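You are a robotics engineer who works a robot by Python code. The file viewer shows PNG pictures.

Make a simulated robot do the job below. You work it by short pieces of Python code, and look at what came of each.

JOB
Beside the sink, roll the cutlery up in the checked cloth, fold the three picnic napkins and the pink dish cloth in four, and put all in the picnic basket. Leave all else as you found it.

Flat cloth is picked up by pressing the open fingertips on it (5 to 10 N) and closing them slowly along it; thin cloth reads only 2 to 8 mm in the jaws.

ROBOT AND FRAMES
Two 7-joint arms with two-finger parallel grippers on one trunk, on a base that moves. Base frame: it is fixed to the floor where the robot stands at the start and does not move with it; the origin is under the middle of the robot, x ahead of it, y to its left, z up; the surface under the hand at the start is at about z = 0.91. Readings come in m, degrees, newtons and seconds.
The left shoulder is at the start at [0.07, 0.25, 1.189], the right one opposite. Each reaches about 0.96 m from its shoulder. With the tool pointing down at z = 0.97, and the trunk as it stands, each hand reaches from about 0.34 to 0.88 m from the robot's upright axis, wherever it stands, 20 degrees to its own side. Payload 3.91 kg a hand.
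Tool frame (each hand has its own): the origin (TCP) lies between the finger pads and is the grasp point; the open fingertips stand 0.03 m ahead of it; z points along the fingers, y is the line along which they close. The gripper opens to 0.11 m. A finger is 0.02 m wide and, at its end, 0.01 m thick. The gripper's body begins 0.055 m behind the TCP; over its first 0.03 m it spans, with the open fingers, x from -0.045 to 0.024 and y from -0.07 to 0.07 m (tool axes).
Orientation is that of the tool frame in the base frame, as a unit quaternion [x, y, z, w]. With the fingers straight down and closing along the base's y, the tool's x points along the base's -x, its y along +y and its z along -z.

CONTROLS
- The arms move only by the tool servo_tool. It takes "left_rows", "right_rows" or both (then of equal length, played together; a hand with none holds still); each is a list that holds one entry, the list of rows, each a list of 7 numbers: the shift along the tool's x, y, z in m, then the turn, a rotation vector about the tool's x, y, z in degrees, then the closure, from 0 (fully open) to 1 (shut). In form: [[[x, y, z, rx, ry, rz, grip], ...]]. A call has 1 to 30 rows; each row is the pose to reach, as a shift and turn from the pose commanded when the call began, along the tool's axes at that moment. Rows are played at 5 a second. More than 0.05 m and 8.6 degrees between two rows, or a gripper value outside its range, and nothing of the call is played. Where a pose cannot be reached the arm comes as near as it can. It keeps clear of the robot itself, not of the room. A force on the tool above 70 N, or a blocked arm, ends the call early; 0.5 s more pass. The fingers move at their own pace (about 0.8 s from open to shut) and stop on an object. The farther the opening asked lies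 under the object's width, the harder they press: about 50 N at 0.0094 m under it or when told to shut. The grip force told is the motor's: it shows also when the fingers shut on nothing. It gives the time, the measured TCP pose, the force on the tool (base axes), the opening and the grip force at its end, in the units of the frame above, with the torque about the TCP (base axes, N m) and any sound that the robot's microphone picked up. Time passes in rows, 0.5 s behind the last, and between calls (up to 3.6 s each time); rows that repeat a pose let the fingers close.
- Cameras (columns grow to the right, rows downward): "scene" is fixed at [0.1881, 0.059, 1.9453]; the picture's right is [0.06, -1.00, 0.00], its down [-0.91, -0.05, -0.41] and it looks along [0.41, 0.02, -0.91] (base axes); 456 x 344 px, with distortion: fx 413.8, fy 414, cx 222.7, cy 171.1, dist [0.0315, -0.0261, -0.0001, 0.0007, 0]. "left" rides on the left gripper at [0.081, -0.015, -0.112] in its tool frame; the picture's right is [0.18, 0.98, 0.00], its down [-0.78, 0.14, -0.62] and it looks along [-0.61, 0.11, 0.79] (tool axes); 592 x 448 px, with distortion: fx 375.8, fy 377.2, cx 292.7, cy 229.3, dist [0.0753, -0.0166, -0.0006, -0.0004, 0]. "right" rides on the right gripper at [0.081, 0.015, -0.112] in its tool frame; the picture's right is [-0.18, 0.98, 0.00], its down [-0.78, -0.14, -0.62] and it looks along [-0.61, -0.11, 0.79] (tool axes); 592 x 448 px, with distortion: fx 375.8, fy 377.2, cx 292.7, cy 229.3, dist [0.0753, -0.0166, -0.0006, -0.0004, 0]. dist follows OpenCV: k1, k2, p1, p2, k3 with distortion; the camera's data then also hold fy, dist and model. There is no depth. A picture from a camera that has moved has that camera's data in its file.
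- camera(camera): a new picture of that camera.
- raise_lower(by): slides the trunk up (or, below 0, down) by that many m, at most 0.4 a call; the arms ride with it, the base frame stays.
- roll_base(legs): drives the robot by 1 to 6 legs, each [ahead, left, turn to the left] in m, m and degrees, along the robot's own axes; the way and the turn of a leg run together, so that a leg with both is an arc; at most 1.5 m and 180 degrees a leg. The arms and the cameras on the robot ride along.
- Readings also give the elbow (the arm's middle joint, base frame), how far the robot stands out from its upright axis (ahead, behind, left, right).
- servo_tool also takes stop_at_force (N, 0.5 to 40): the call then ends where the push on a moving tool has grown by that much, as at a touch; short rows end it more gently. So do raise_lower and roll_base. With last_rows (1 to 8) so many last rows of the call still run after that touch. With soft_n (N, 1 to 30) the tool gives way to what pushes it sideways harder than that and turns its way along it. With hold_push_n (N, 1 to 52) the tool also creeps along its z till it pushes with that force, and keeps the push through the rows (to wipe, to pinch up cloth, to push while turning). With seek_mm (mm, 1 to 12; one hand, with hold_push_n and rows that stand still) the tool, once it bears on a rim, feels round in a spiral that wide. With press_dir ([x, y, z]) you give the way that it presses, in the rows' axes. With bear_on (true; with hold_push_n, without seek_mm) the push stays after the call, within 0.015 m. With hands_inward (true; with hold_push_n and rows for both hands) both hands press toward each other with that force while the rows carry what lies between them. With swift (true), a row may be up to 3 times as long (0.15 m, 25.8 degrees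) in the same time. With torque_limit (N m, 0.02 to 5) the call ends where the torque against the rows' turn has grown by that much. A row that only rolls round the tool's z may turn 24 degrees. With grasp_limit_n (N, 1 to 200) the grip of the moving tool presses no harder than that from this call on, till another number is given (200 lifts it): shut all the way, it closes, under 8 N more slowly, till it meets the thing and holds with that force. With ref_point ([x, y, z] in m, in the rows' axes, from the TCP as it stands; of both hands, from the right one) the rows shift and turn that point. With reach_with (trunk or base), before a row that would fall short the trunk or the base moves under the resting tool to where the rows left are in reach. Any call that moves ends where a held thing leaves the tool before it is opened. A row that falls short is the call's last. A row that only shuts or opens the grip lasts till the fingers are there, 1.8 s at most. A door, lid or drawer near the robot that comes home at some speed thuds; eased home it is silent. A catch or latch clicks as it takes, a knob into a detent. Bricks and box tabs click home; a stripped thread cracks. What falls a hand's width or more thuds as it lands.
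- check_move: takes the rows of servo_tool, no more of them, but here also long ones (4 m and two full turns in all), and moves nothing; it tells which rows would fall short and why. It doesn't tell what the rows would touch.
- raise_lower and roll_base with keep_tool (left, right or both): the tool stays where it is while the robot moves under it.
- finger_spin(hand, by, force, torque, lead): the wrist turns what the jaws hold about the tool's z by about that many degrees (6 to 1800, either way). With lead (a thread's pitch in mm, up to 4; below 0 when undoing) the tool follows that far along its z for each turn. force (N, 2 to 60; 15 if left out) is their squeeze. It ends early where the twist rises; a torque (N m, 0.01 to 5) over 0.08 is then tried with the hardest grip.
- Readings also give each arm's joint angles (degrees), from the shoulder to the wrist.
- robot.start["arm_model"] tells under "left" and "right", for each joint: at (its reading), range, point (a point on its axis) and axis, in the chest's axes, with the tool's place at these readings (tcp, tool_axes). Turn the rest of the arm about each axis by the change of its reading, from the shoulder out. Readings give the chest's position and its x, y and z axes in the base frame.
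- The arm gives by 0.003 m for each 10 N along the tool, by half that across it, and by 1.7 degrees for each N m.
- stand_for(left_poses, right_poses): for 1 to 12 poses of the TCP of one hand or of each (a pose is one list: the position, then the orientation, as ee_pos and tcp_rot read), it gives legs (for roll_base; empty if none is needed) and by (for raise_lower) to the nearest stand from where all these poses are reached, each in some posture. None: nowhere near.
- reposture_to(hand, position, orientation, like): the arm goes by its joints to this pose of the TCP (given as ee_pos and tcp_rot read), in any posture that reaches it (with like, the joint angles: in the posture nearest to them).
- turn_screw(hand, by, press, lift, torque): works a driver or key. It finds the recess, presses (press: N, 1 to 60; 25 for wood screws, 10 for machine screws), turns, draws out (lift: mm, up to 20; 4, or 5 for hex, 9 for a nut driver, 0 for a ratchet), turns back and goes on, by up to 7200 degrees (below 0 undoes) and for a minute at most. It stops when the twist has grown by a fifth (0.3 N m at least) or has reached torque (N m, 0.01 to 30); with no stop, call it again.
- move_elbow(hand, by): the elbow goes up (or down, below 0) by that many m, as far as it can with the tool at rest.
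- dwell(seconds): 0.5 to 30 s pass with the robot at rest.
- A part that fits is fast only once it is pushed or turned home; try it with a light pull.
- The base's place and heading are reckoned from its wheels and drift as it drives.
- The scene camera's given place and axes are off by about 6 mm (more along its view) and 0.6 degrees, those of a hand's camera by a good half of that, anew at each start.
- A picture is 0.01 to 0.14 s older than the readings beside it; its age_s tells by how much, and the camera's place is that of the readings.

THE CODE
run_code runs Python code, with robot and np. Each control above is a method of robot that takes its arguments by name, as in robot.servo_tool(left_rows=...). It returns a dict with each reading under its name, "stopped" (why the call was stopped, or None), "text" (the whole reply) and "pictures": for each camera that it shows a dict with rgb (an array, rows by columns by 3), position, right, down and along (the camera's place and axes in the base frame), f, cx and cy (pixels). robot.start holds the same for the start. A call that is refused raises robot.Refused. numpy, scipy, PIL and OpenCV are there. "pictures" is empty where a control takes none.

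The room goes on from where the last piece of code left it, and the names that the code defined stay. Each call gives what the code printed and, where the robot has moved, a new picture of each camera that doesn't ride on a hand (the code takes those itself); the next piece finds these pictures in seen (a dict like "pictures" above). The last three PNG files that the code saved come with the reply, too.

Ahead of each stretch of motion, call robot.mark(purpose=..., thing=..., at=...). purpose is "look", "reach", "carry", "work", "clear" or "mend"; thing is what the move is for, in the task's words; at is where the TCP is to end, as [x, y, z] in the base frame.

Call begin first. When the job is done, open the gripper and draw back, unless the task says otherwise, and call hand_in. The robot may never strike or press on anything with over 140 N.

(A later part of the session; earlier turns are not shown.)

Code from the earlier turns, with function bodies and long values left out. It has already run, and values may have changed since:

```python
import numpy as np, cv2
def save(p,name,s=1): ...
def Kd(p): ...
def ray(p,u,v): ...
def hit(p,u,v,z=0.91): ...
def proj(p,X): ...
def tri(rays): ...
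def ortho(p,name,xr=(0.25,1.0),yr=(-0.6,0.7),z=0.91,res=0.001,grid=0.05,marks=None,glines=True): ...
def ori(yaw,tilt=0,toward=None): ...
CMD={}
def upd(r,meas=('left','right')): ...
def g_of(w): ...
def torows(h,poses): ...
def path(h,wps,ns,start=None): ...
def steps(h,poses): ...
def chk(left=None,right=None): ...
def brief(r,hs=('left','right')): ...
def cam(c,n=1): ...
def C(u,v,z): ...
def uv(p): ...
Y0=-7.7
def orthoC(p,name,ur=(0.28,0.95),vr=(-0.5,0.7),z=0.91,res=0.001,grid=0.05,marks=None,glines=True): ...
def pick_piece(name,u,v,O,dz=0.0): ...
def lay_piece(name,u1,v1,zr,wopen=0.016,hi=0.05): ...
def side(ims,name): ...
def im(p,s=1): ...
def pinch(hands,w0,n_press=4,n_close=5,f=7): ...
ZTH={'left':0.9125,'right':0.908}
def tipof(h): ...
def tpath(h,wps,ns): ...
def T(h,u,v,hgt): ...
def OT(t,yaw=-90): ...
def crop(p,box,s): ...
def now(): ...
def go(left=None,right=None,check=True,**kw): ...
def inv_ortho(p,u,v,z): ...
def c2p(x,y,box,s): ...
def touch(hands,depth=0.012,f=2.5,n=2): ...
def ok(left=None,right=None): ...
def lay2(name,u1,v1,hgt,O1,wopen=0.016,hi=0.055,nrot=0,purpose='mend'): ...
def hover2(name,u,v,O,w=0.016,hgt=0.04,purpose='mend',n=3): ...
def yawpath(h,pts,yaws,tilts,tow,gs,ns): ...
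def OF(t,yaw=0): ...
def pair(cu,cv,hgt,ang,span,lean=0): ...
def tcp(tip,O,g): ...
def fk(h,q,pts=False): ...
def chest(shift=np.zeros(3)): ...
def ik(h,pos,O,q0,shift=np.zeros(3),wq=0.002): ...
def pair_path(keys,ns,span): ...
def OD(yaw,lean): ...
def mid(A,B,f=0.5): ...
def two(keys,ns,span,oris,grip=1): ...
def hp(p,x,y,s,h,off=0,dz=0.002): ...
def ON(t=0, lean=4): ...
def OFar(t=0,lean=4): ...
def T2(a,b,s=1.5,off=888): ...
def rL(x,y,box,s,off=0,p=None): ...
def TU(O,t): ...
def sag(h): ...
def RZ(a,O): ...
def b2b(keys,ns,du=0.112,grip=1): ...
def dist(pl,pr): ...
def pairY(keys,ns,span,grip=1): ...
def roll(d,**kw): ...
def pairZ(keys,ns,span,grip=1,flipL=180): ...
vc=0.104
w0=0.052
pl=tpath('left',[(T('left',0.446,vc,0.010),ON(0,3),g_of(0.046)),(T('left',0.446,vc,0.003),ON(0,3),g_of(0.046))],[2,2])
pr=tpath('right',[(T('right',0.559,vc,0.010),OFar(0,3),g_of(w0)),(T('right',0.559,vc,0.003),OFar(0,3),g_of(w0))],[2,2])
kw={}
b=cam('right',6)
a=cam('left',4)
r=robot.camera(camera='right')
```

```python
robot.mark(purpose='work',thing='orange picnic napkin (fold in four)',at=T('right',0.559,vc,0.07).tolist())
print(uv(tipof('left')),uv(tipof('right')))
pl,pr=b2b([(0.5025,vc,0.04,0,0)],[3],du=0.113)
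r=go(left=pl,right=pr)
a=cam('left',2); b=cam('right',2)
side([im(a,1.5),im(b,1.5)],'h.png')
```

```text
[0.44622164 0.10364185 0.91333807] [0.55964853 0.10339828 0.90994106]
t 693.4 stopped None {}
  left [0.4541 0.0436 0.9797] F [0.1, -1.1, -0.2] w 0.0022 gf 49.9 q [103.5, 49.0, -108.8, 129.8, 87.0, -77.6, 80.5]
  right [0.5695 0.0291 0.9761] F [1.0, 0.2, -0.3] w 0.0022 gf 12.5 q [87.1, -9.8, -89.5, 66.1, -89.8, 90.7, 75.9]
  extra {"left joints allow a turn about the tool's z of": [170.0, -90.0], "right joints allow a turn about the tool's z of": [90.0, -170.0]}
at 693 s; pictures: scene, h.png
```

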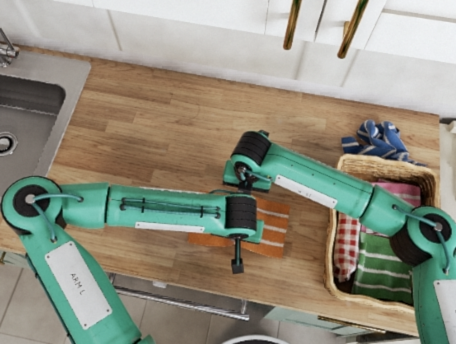

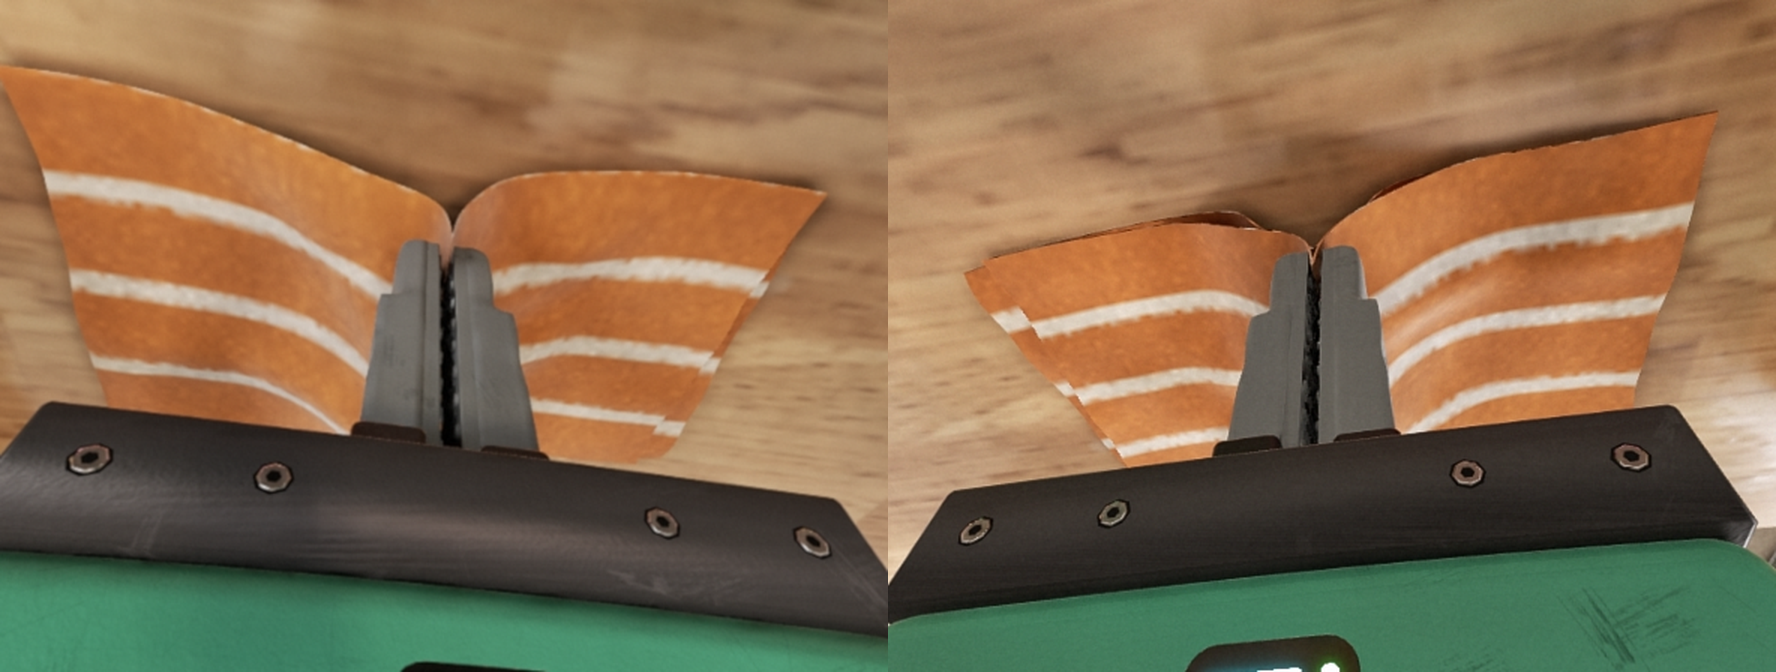

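```python
robot.mark(purpose='carry',thing='orange picnic napkin, folded in four',at=T('right',0.666,-0.06,0.27).tolist())
pl,pr=b2b([(0.51,vc,0.13,0,0),(0.545,0.07,0.205,0,0),(0.605,-0.06,0.238,0,0)],[4,4,6],du=0.113)
print(ok(pl,pr))
r=go(left=pl,right=pr)
a=cam('left',2); b=cam('right',2)
side([im(a,1.5),im(b,1.5)],'h.png')
ps=cam('scene',3); save(ps,'s.png',2.5)
```

```text
(True, 'every row is in reach')
t 696.8 stopped None {}
  left [ 0.5319 -0.1333  1.1773] F [0.2, -0.9, -0.4] w 0.0022 gf 49.9 q [116.5, 21.1, -96.7, 96.9, 110.5, -89.5, 74.7]
  right [ 0.6473 -0.146   1.1759] F [0.9, 0.7, -0.3] w 0.0022 gf 12.7 q [103.3, 4.5, -84.1, 60.0, -78.5, 104.7, 57.8]
  extra {"left joints allow a turn about the tool's z of": [170.0, -90.0], "right joints allow a turn about the tool's z of": [120.0, -170.0]}
at 699 s; pictures: scene, h.png, s.png
```

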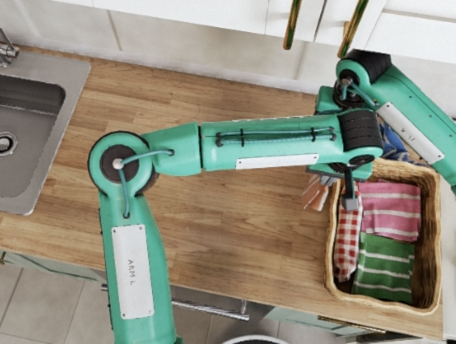

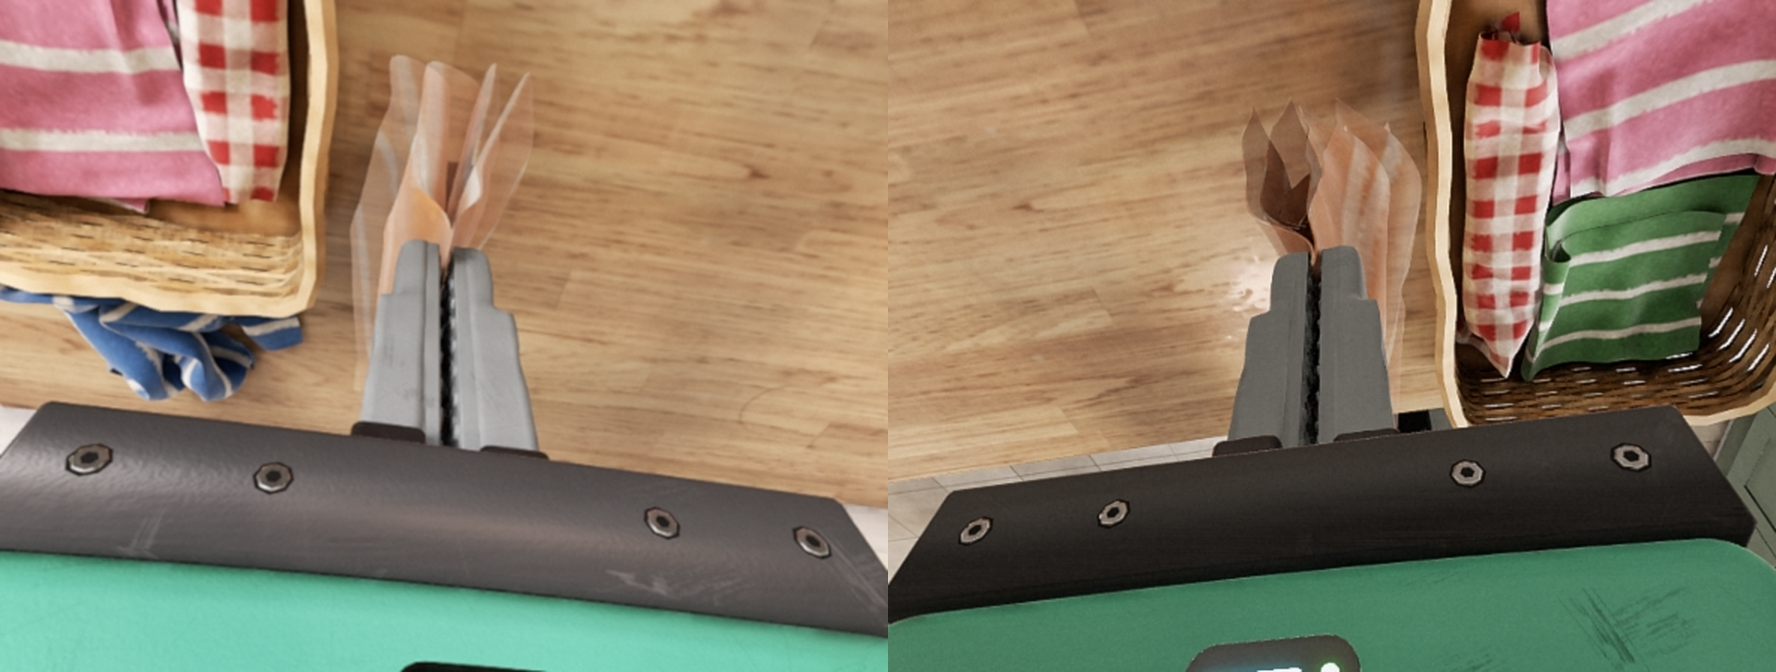

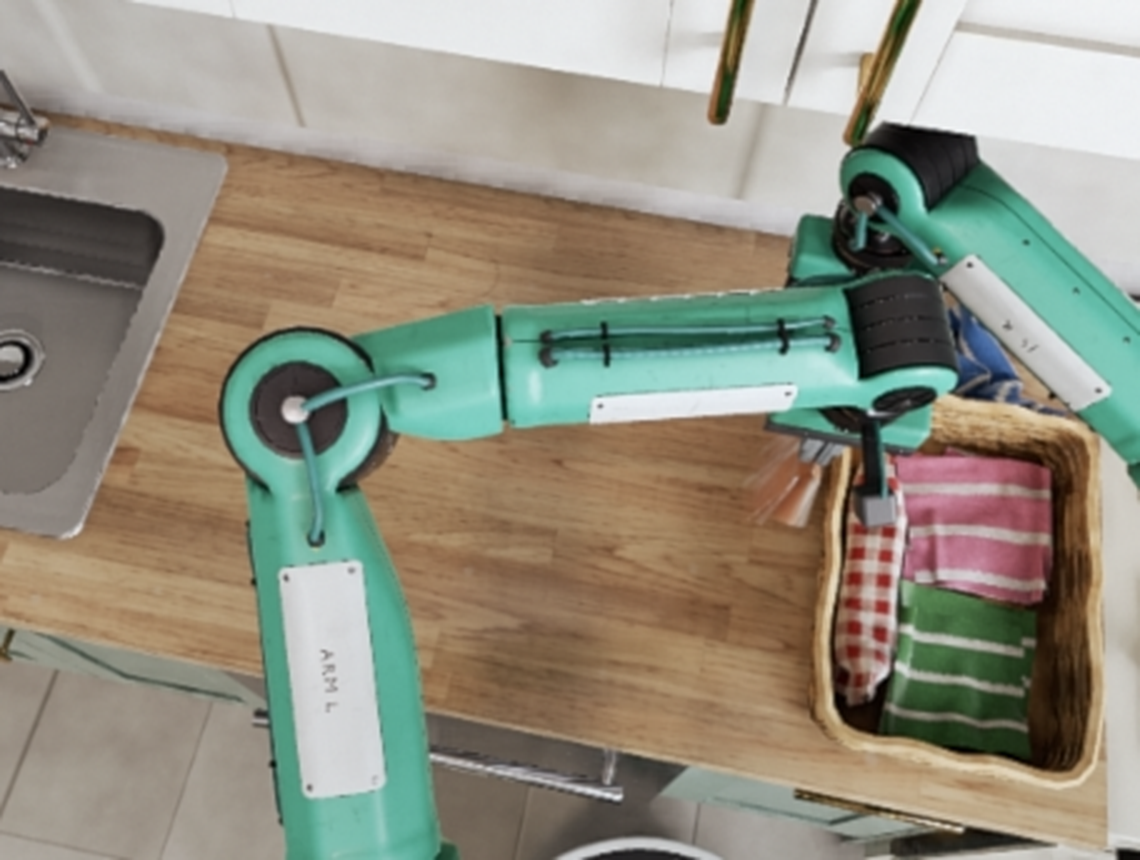

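```python
a=cam('left',1); b=cam('right',1)
side([crop(a,(200,10,400,280),3.5),crop(b,(200,10,400,280),3.5)],'h.png')
ps=cam('scene',1); crop(ps,(270,130,456,330),5).save('s.png')
```

```text
at 700 s; pictures: h.png, s.png
```

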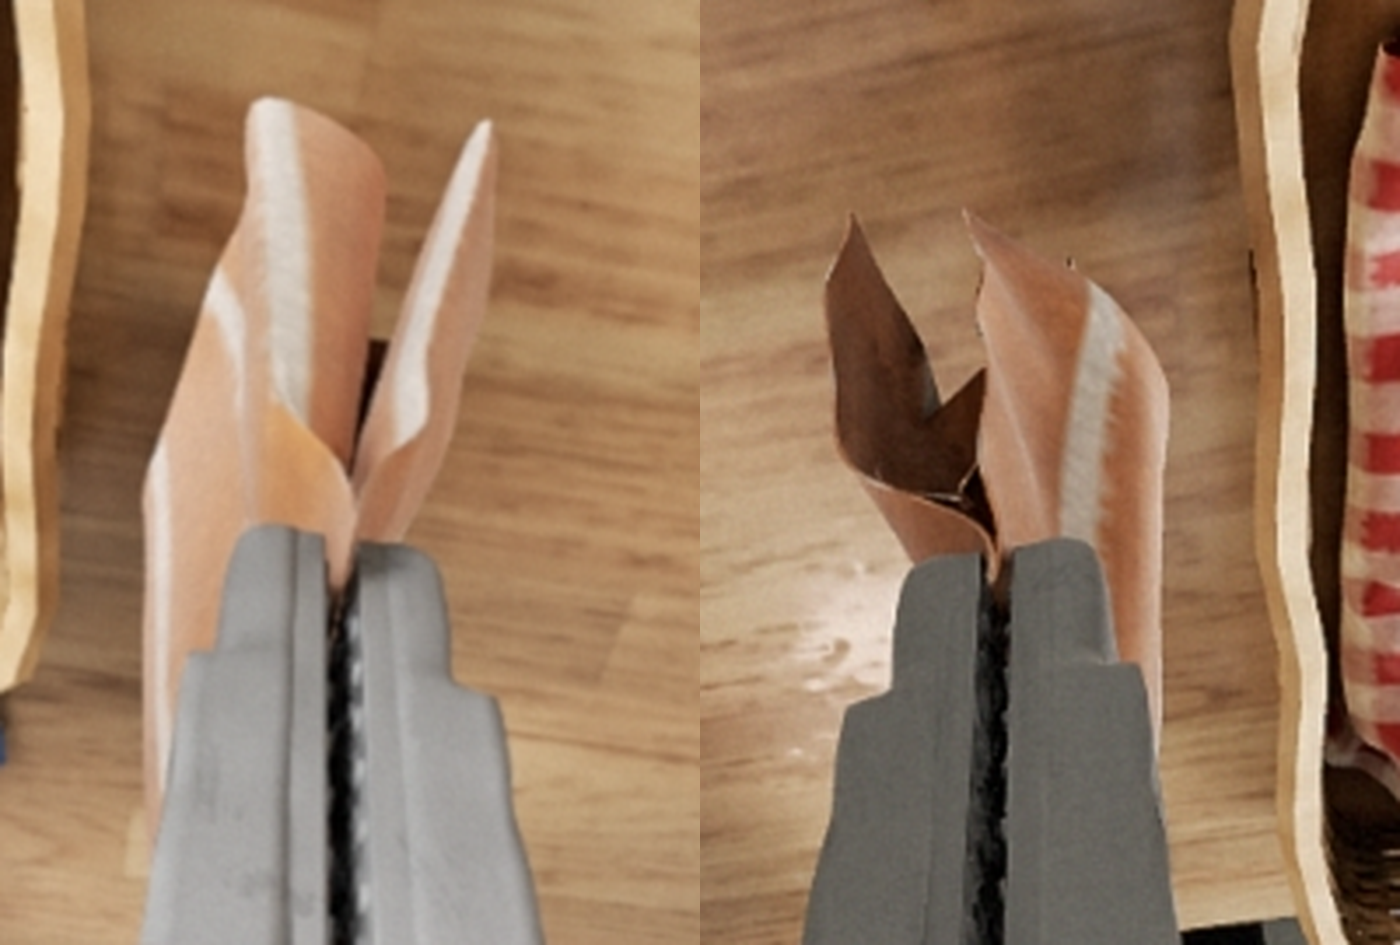

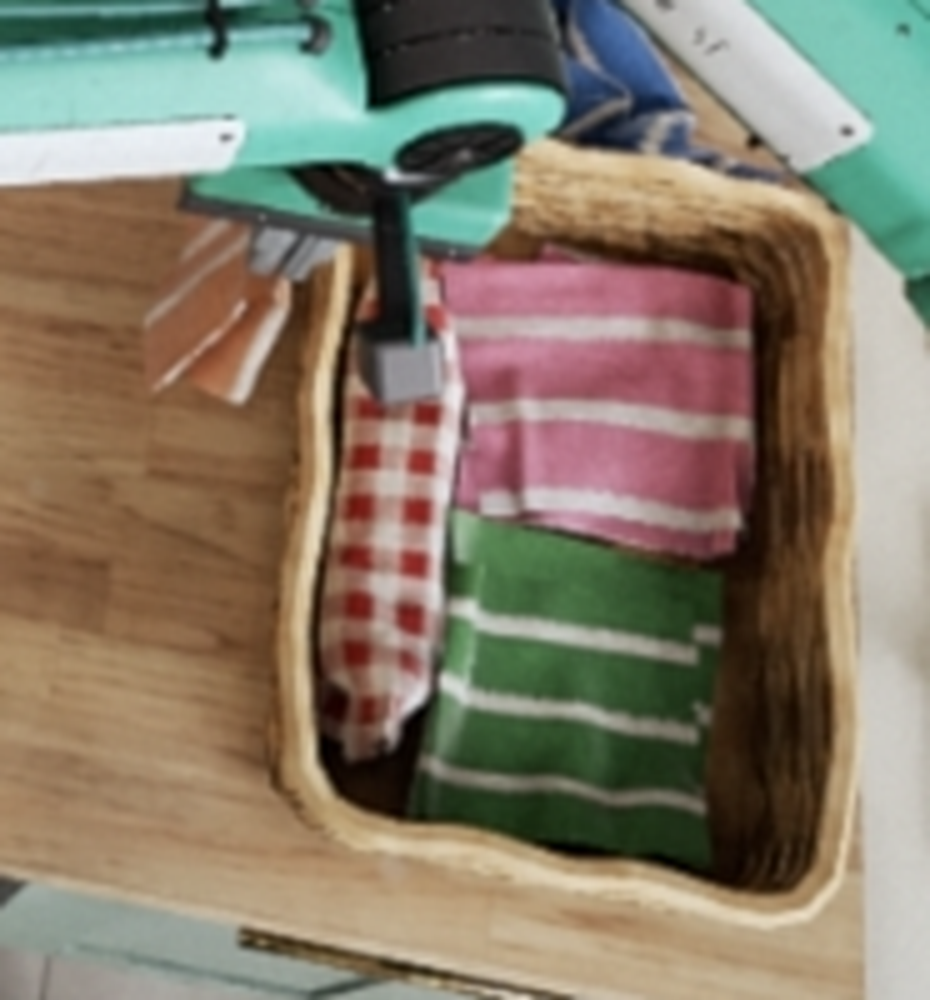

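```python
uc=0.607
robot.mark(purpose='carry',thing='orange picnic napkin into the picnic basket',at=T('right',uc+0.056,-0.334,0.06).tolist())
keys=[(uc,-0.15,0.238,0,0),(uc,-0.178,0.178,0,0),(uc,-0.215,0.13,0,0),(uc,-0.26,0.088,0,0),(uc,-0.303,0.048,0,0),(uc,-0.334,0.028,0,0)]
pl,pr=b2b(keys,[6,4,3,3,3,3],du=0.113)
print(ok(pl,pr))
r=go(left=pl,right=pr)
a=cam('left',1); b=cam('right',1)
side([im(a,1.5),im(b,1.5)],'h.png')
ps=cam('scene',1); crop(ps,(270,130,456,330),5).save('s.png')
```

```text
(True, 'every row is in reach')
t 705.6 stopped None {}
  left [ 0.4974 -0.4046  0.9653] F [0.2, -0.6, -0.1] w 0.0022 gf 49.7 q [97.4, -18.4, -105.8, 62.5, 100.5, -76.8, 79.6]
  right [ 0.6113 -0.4202  0.967 ] F [1.1, 0.3, -0.5] w 0.0022 gf 12.8 q [89.7, 38.7, -94.1, 82.5, -87.4, 88.5, 43.7]
  extra {"left joints allow a turn about the tool's z of": [180.0, -90.0], "right joints allow a turn about the tool's z of": [130.0, -170.0]}
at 706 s; pictures: scene, h.png, s.png
```

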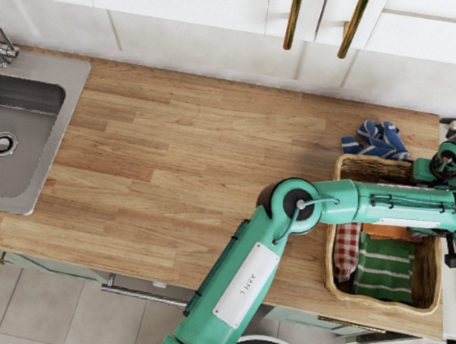

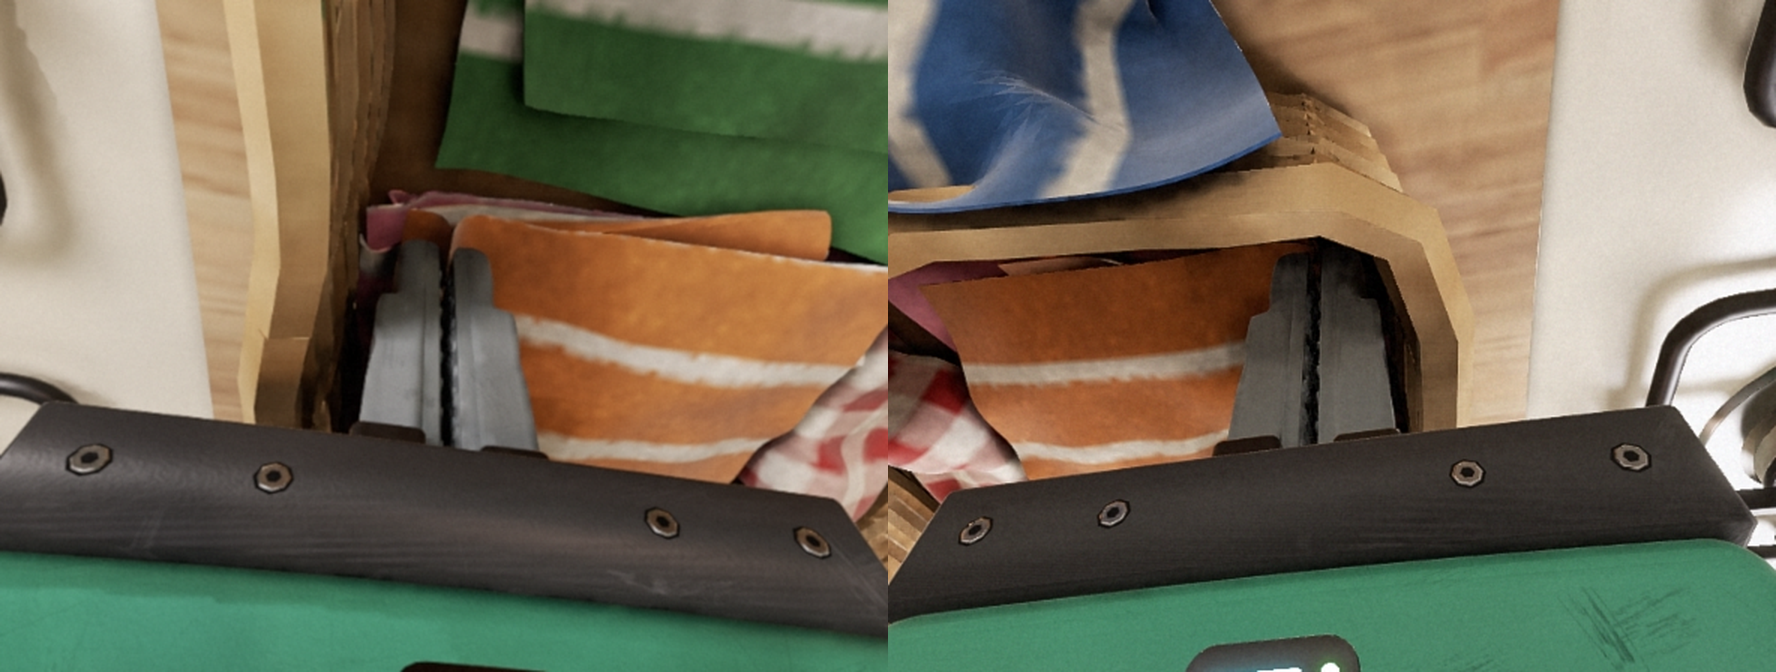

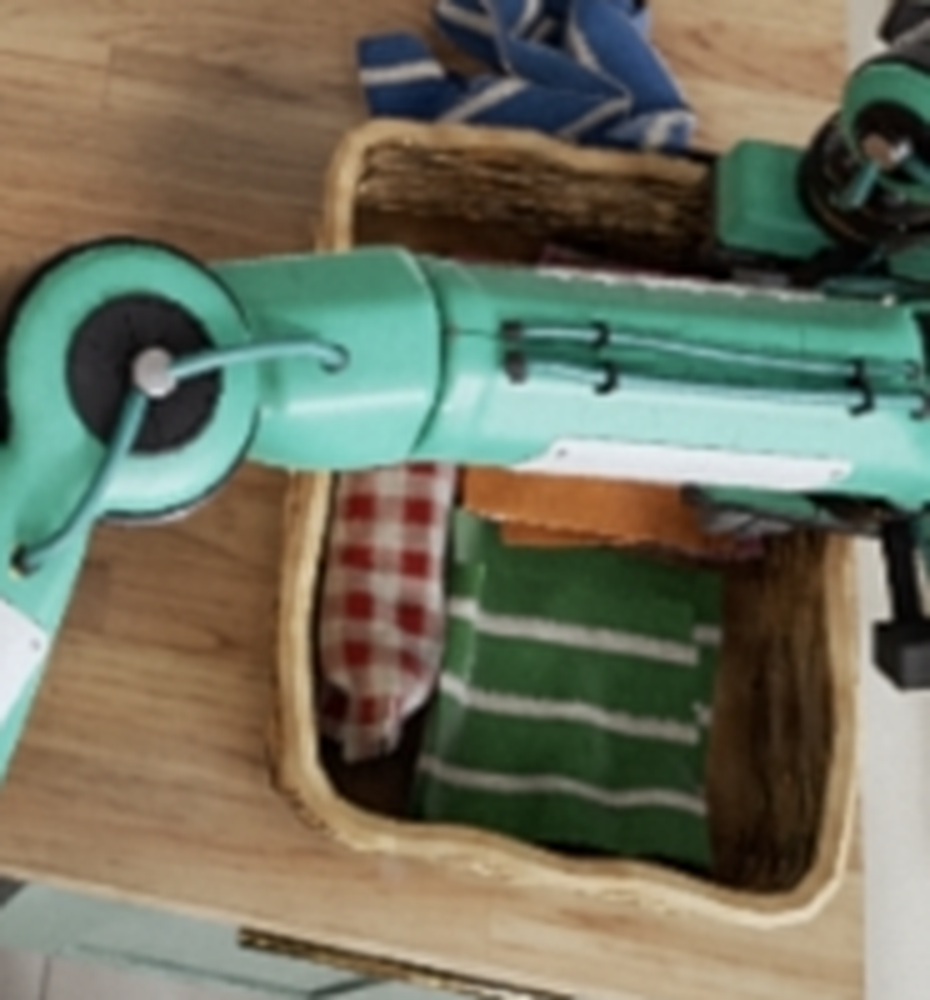

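```python
blue1=b
robot.mark(purpose='clear',thing='orange picnic napkin',at=T('right',uc+0.056,-0.31,0.19).tolist())
g=g_of(0.016)
keys=[(uc,-0.333,0.028,0,0,g),(uc,-0.333,0.03,0,0,g),(uc,-0.331,0.07,0,0,g),(uc,-0.31,0.16,0,0,g)]
pl,pr=b2b(keys,[2,1,3,3],du=0.113)
r=go(left=pl,right=pr)
a=cam('left',2); b=cam('right',2); blue2=b; blue3=a
side([im(a,1.5),im(b,1.5)],'h.png')
ps=cam('scene',1); crop(ps,(270,100,456,330),4).save('s.png')
```

```text
t 718.4 stopped None {}
  left [ 0.5003 -0.3812  1.0972] F [-0.3, -1.2, 0.3] w 0.0164 gf 0.1 q [108.3, -13.8, -98.3, 65.9, 107.3, -85.5, 78.2]
  right [ 0.6138 -0.395   1.0986] F [0.9, 0.0, -0.3] w 0.0164 gf 0.0 q [100.0, 35.6, -90.7, 80.8, -80.2, 99.1, 45.9]
  extra {"left joints allow a turn about the tool's z of": [170.0, -80.0], "right joints allow a turn about the tool's z of": [130.0, -170.0]}
at 718 s; pictures: scene, h.png, s.png
```

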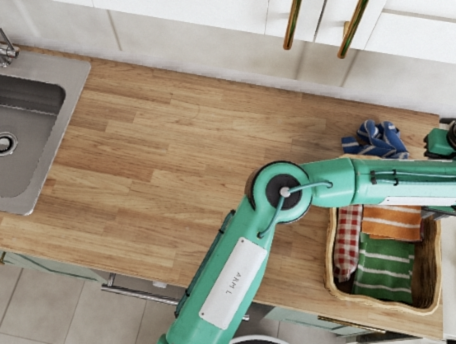

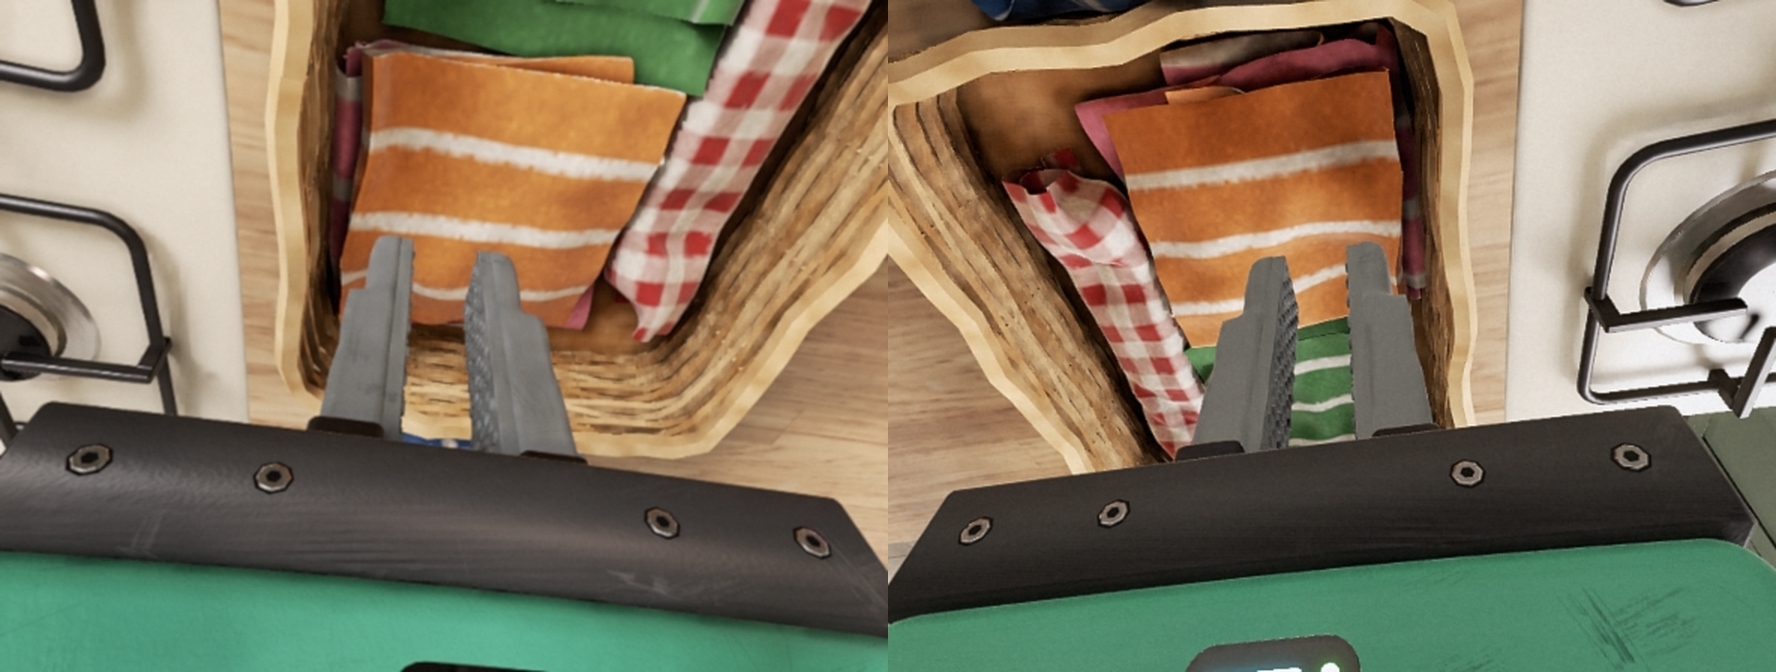

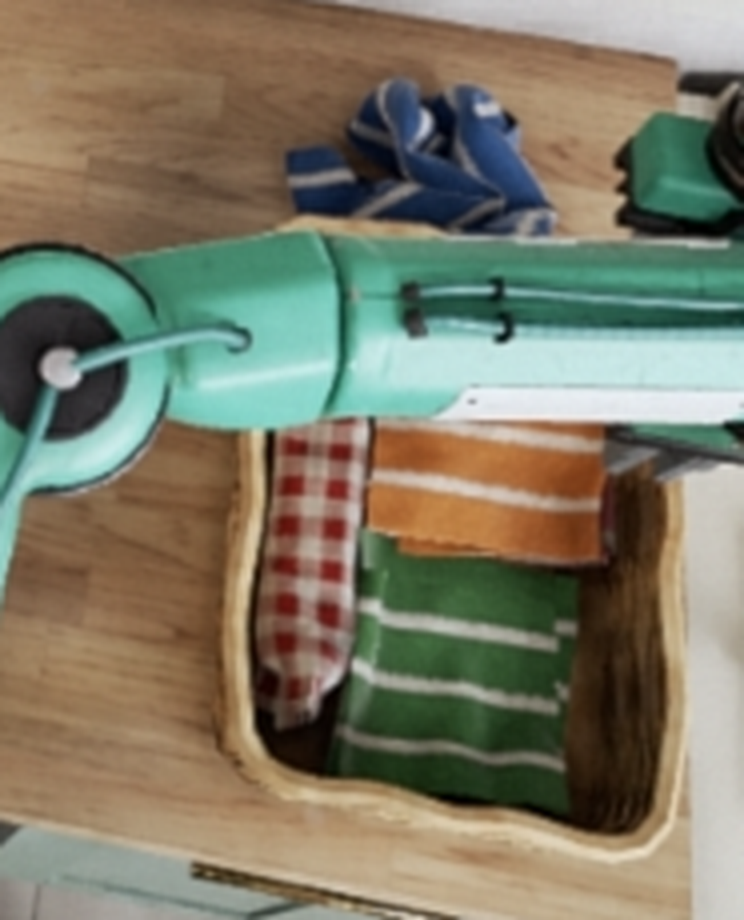

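```python
a=cam('left',6); b=cam('right',6)
side([crop(a,(210,10,480,240),3.2),crop(b,(100,0,380,240),3.2)],'c.png')
orthoC(a,'ol.png',ur=(0.48,0.74),vr=(-0.40,-0.12),z=ZTH['left']+0.022,res=0.0004,grid=0.02)
orthoC(b,'or.png',ur=(0.48,0.74),vr=(-0.40,-0.12),z=ZTH['right']+0.022,res=0.0004,grid=0.02)
```

```text
at 718 s; pictures: c.png, ol.png, or.png
```

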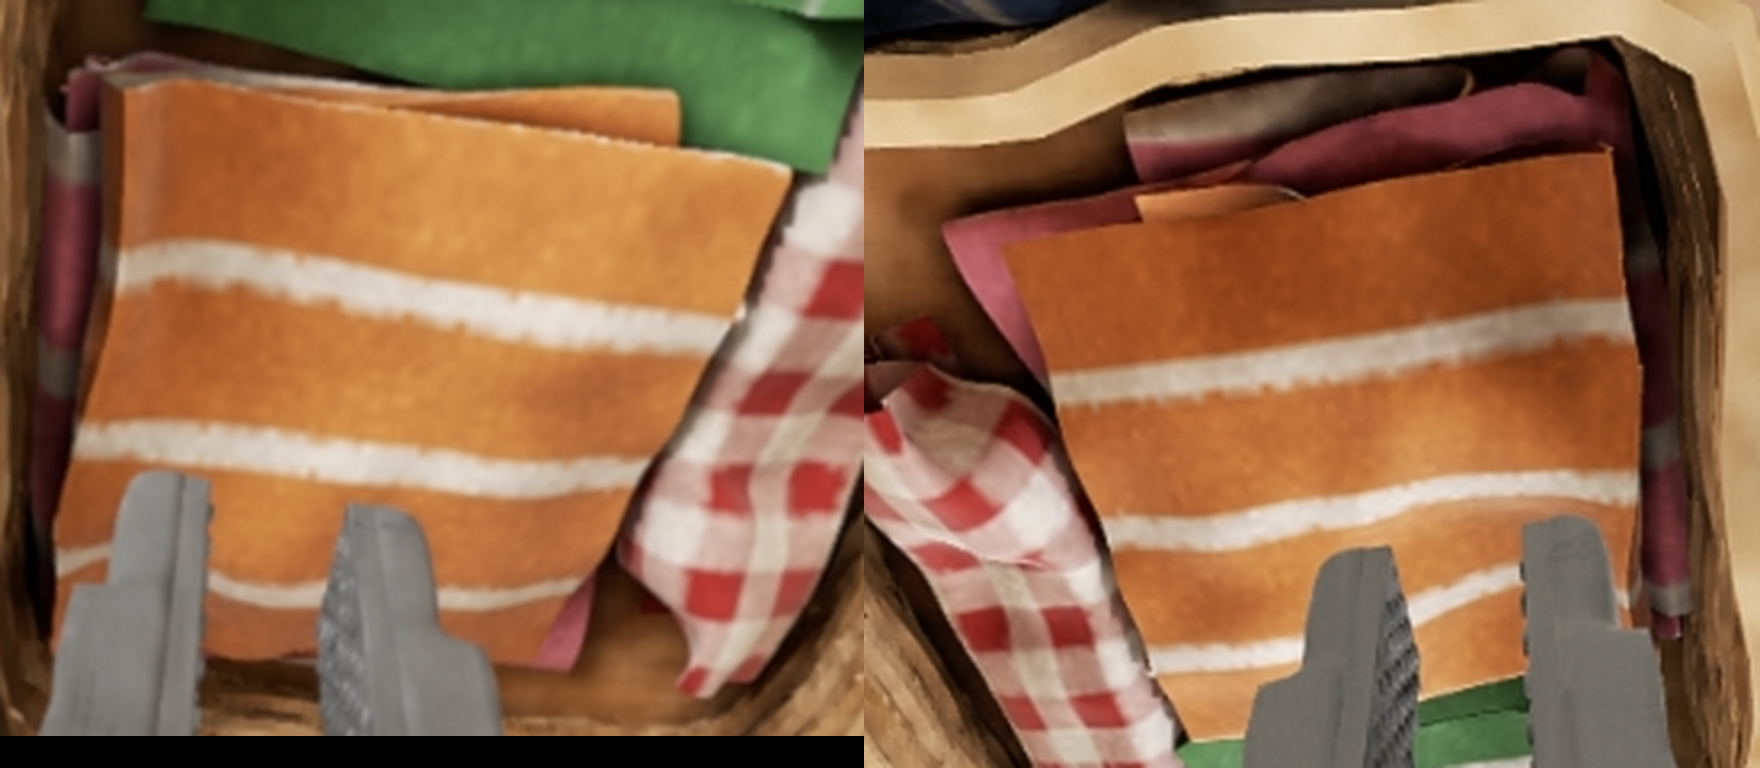

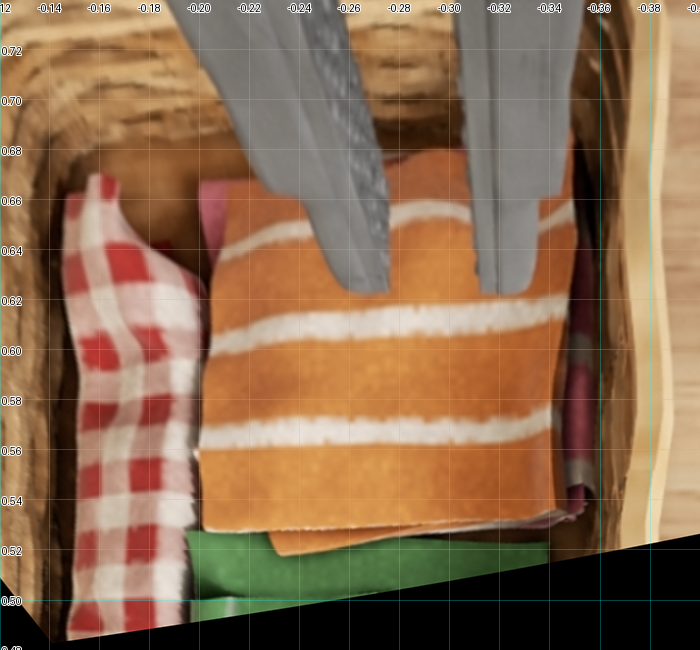

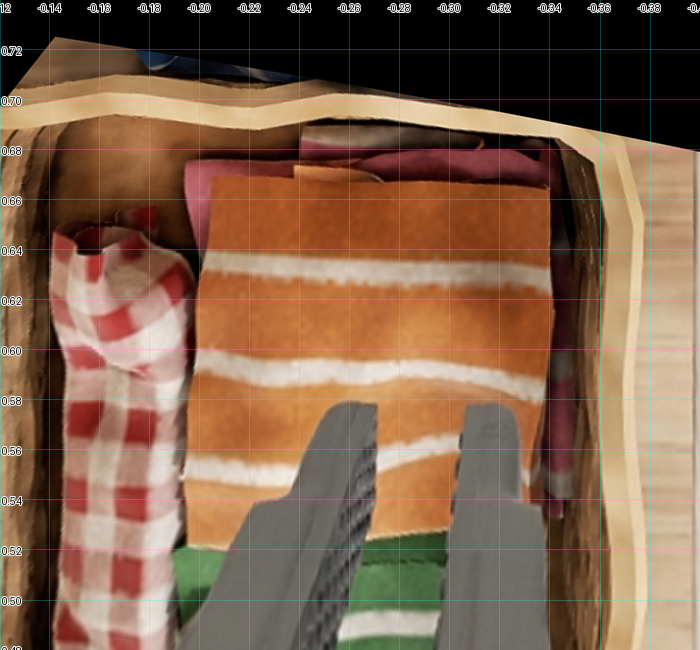

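```python
ps=cam('scene',6)
orthoC(ps,'o.png',ur=(0.66,0.92),vr=(-0.42,-0.06),z=0.916,res=0.0004,grid=0.02)
for t,yw in ((5,0),(8,0),(10,0),(12,0),(15,0),(10,10),(10,-10)):
    p=tpath('left',[(T('left',0.56,-0.17,0.17),OF(6,0),0.6),(T('left',0.72,-0.13,0.14),OF(t,yw),0.6),(T('left',0.785,-0.157,0.003),OF(t,yw),0.6)],[5,5,5])
    q=tpath('right',[(T('right',0.64,-0.34,0.18),ori(Y0-160),0.7),(T('right',0.5,-0.32,0.18),ori(Y0-100),0.6)],[5,10])
    o=ok(p,q); print(t,yw,o[0],o[1][:200])
```

```text
5 0 True every row is in reach
8 0 True every row is in reach
10 0 True every row is in reach
12 0 True every row is in reach
15 0 True every row is in reach
10 10 True every row is in reach
10 -10 True every row is in reach
at 718 s; pictures: scene, o.png
```

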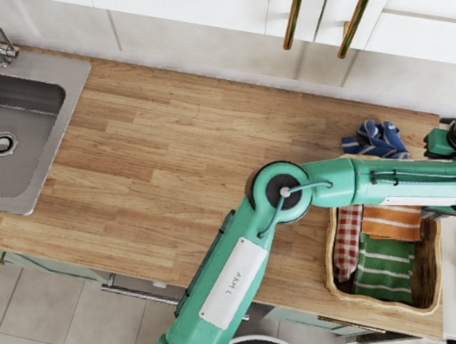

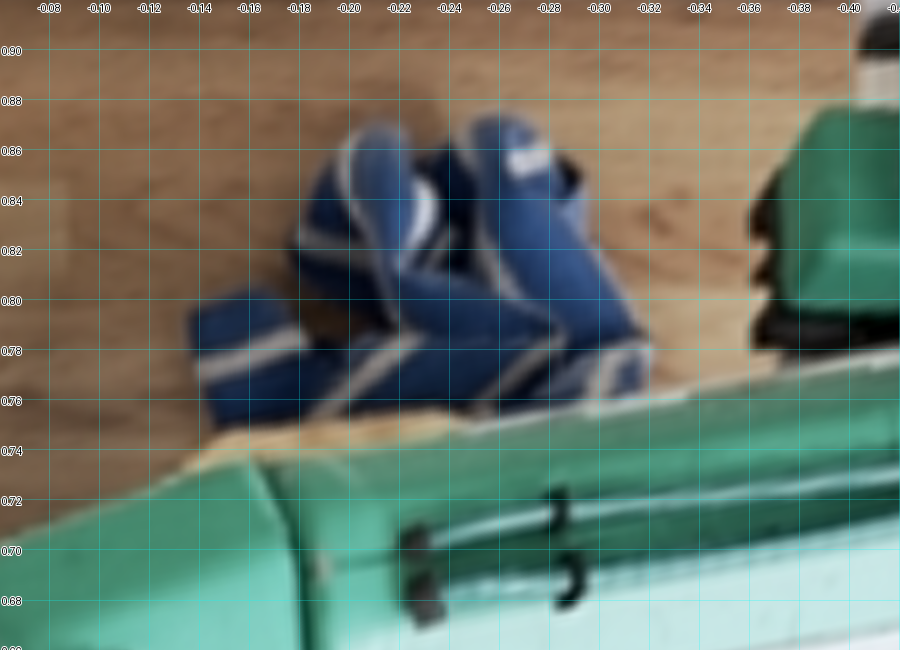

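```python
robot.mark(purpose='reach',thing='blue picnic napkin (free corner)',at=T('left',0.76,-0.14,0.13).tolist())
p=tpath('left',[(T('left',0.565,-0.19,0.17),OF(5,0),g_of(0.03)),(T('left',0.69,-0.135,0.155),OF(7,0),g_of(0.04)),(T('left',0.765,-0.14,0.10),OF(7,0),g_of(0.044))],[5,5,5])
q=tpath('right',[(T('right',0.645,-0.335,0.175),ori(Y0-160),0.7),(T('right',0.5,-0.31,0.18),ori(Y0-105),0.6)],[5,10])
print(dist(p,q)); r=go(left=p,right=q)
a=cam('left',4); blue4=a
im(a,2).save('h.png')
ps=cam('scene',1); save(ps,'s.png',2.5)
```

```text
[0.121, 0.133, 0.146, 0.158, 0.166, 0.169, 0.175, 0.187, 0.204, 0.222, 0.239, 0.259, 0.28, 0.302, 0.324]
t 722.5 stopped None {}
  left [ 0.7344 -0.2426  1.0385] F [0.0, -1.3, -0.2] w 0.0444 gf 0.1 q [98.4, -4.4, -102.8, 42.9, 99.8, -82.4, 46.6]
  right [ 0.4498 -0.3725  1.116 ] F [1.2, 0.2, -0.1] w 0.0428 gf 0.1 q [101.4, 50.6, -84.8, 116.2, -77.7, 99.3, -8.1]
  extra {"left joints allow a turn about the tool's z of": [210.0, -130.0], "right joints allow a turn about the tool's z of": [180.0, -160.0]}
at 723 s; pictures: scene, h.png, s.png
```

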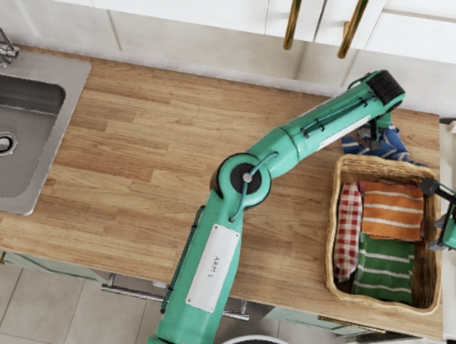

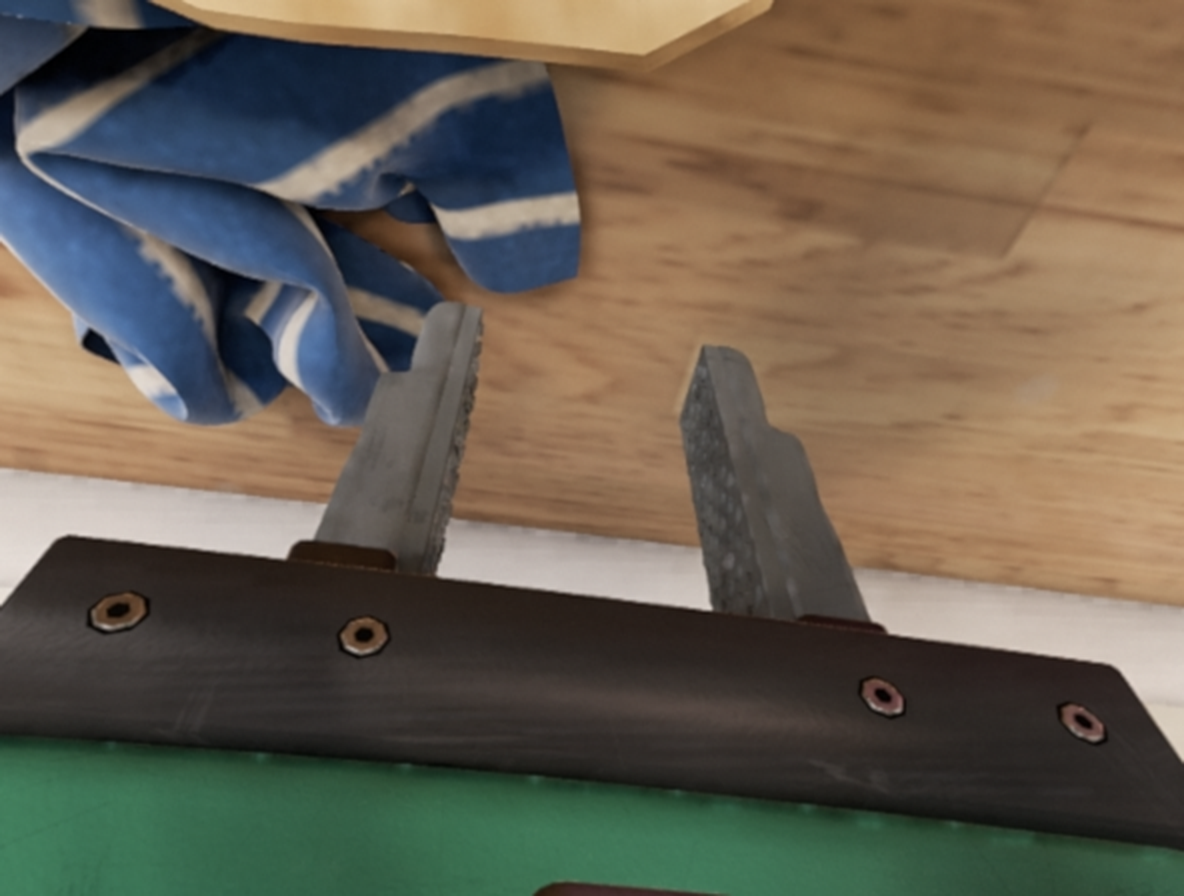

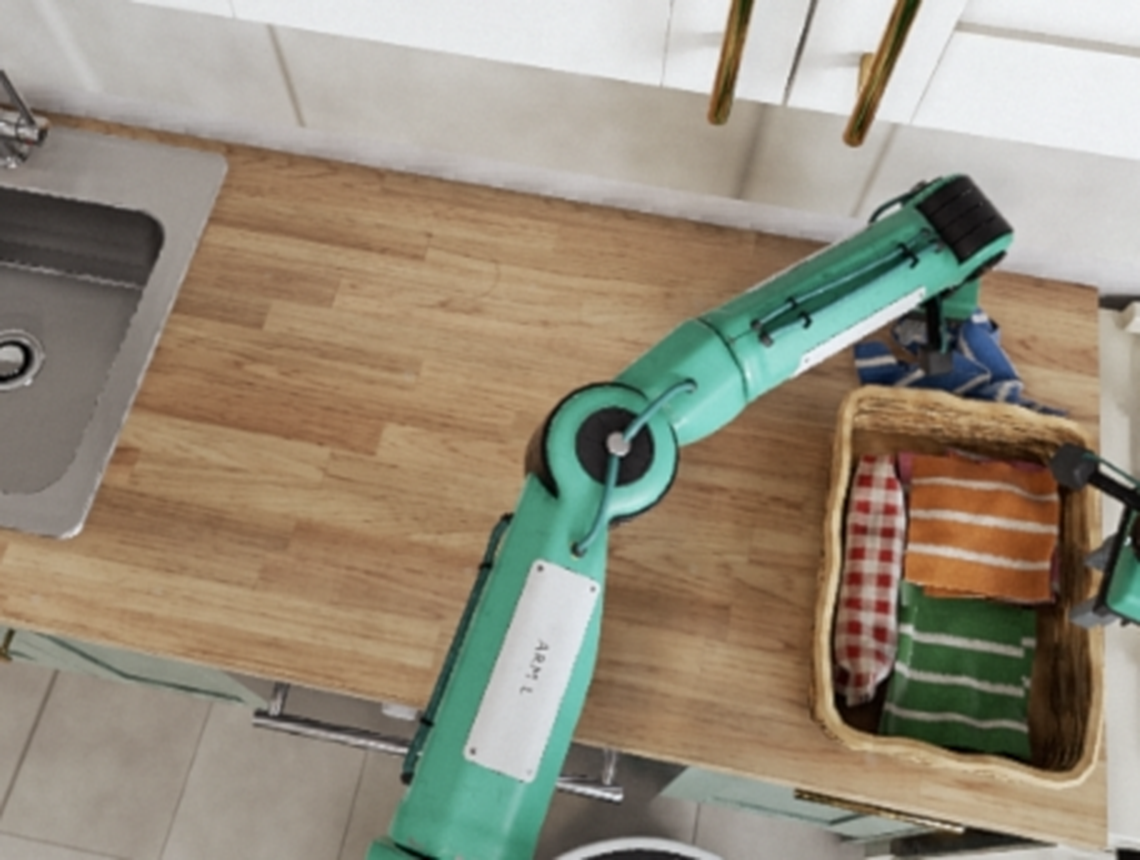

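```python
S0=np.array(ps['position'])
def sray(u,v,z=0.916):
    w=C(u,v,z)-S0; return S0,w/np.linalg.norm(w)
for nm,(x,y),(u,v) in (('corner',(578,275),(0.797,-0.137)),('stripeL',(580,208),(0.770,-0.139)),('stripeR',(447,225),(0.784,-0.183)),('hump',(500,292),(0.805,-0.163)),('stripe2 end',(278,188),(0.783,-0.222)),('bendR',(25,140),(0.785,-0.283))):
    X,e=tri([ray(a,x/2,y/2),sray(u,v)]); print(nm,uv(X).round(4),np.round(e,4))
orthoC(a,'ol.png',ur=(0.70,0.90),vr=(-0.32,-0.08),z=0.917,res=0.0003,grid=0.02)
crop(a,(150,10,320,170),6).save('c.png')
```

```text
corner [ 0.8015 -0.1379  0.9132] [0.0024 0.0024]
stripeL [ 0.7816 -0.1414  0.9029] [0.0037 0.0037]
stripeR [ 0.7874 -0.1825  0.9174] [0.0037 0.0037]
hump [ 0.8048 -0.1625  0.9233] [0.0037 0.0037]
stripe2 end [ 0.7312 -0.1966  1.0132] [0.0053 0.0053]
bendR [ 0.7538 -0.2629  0.9749] [0.003 0.003]
at 723 s; pictures: ol.png, c.png
```

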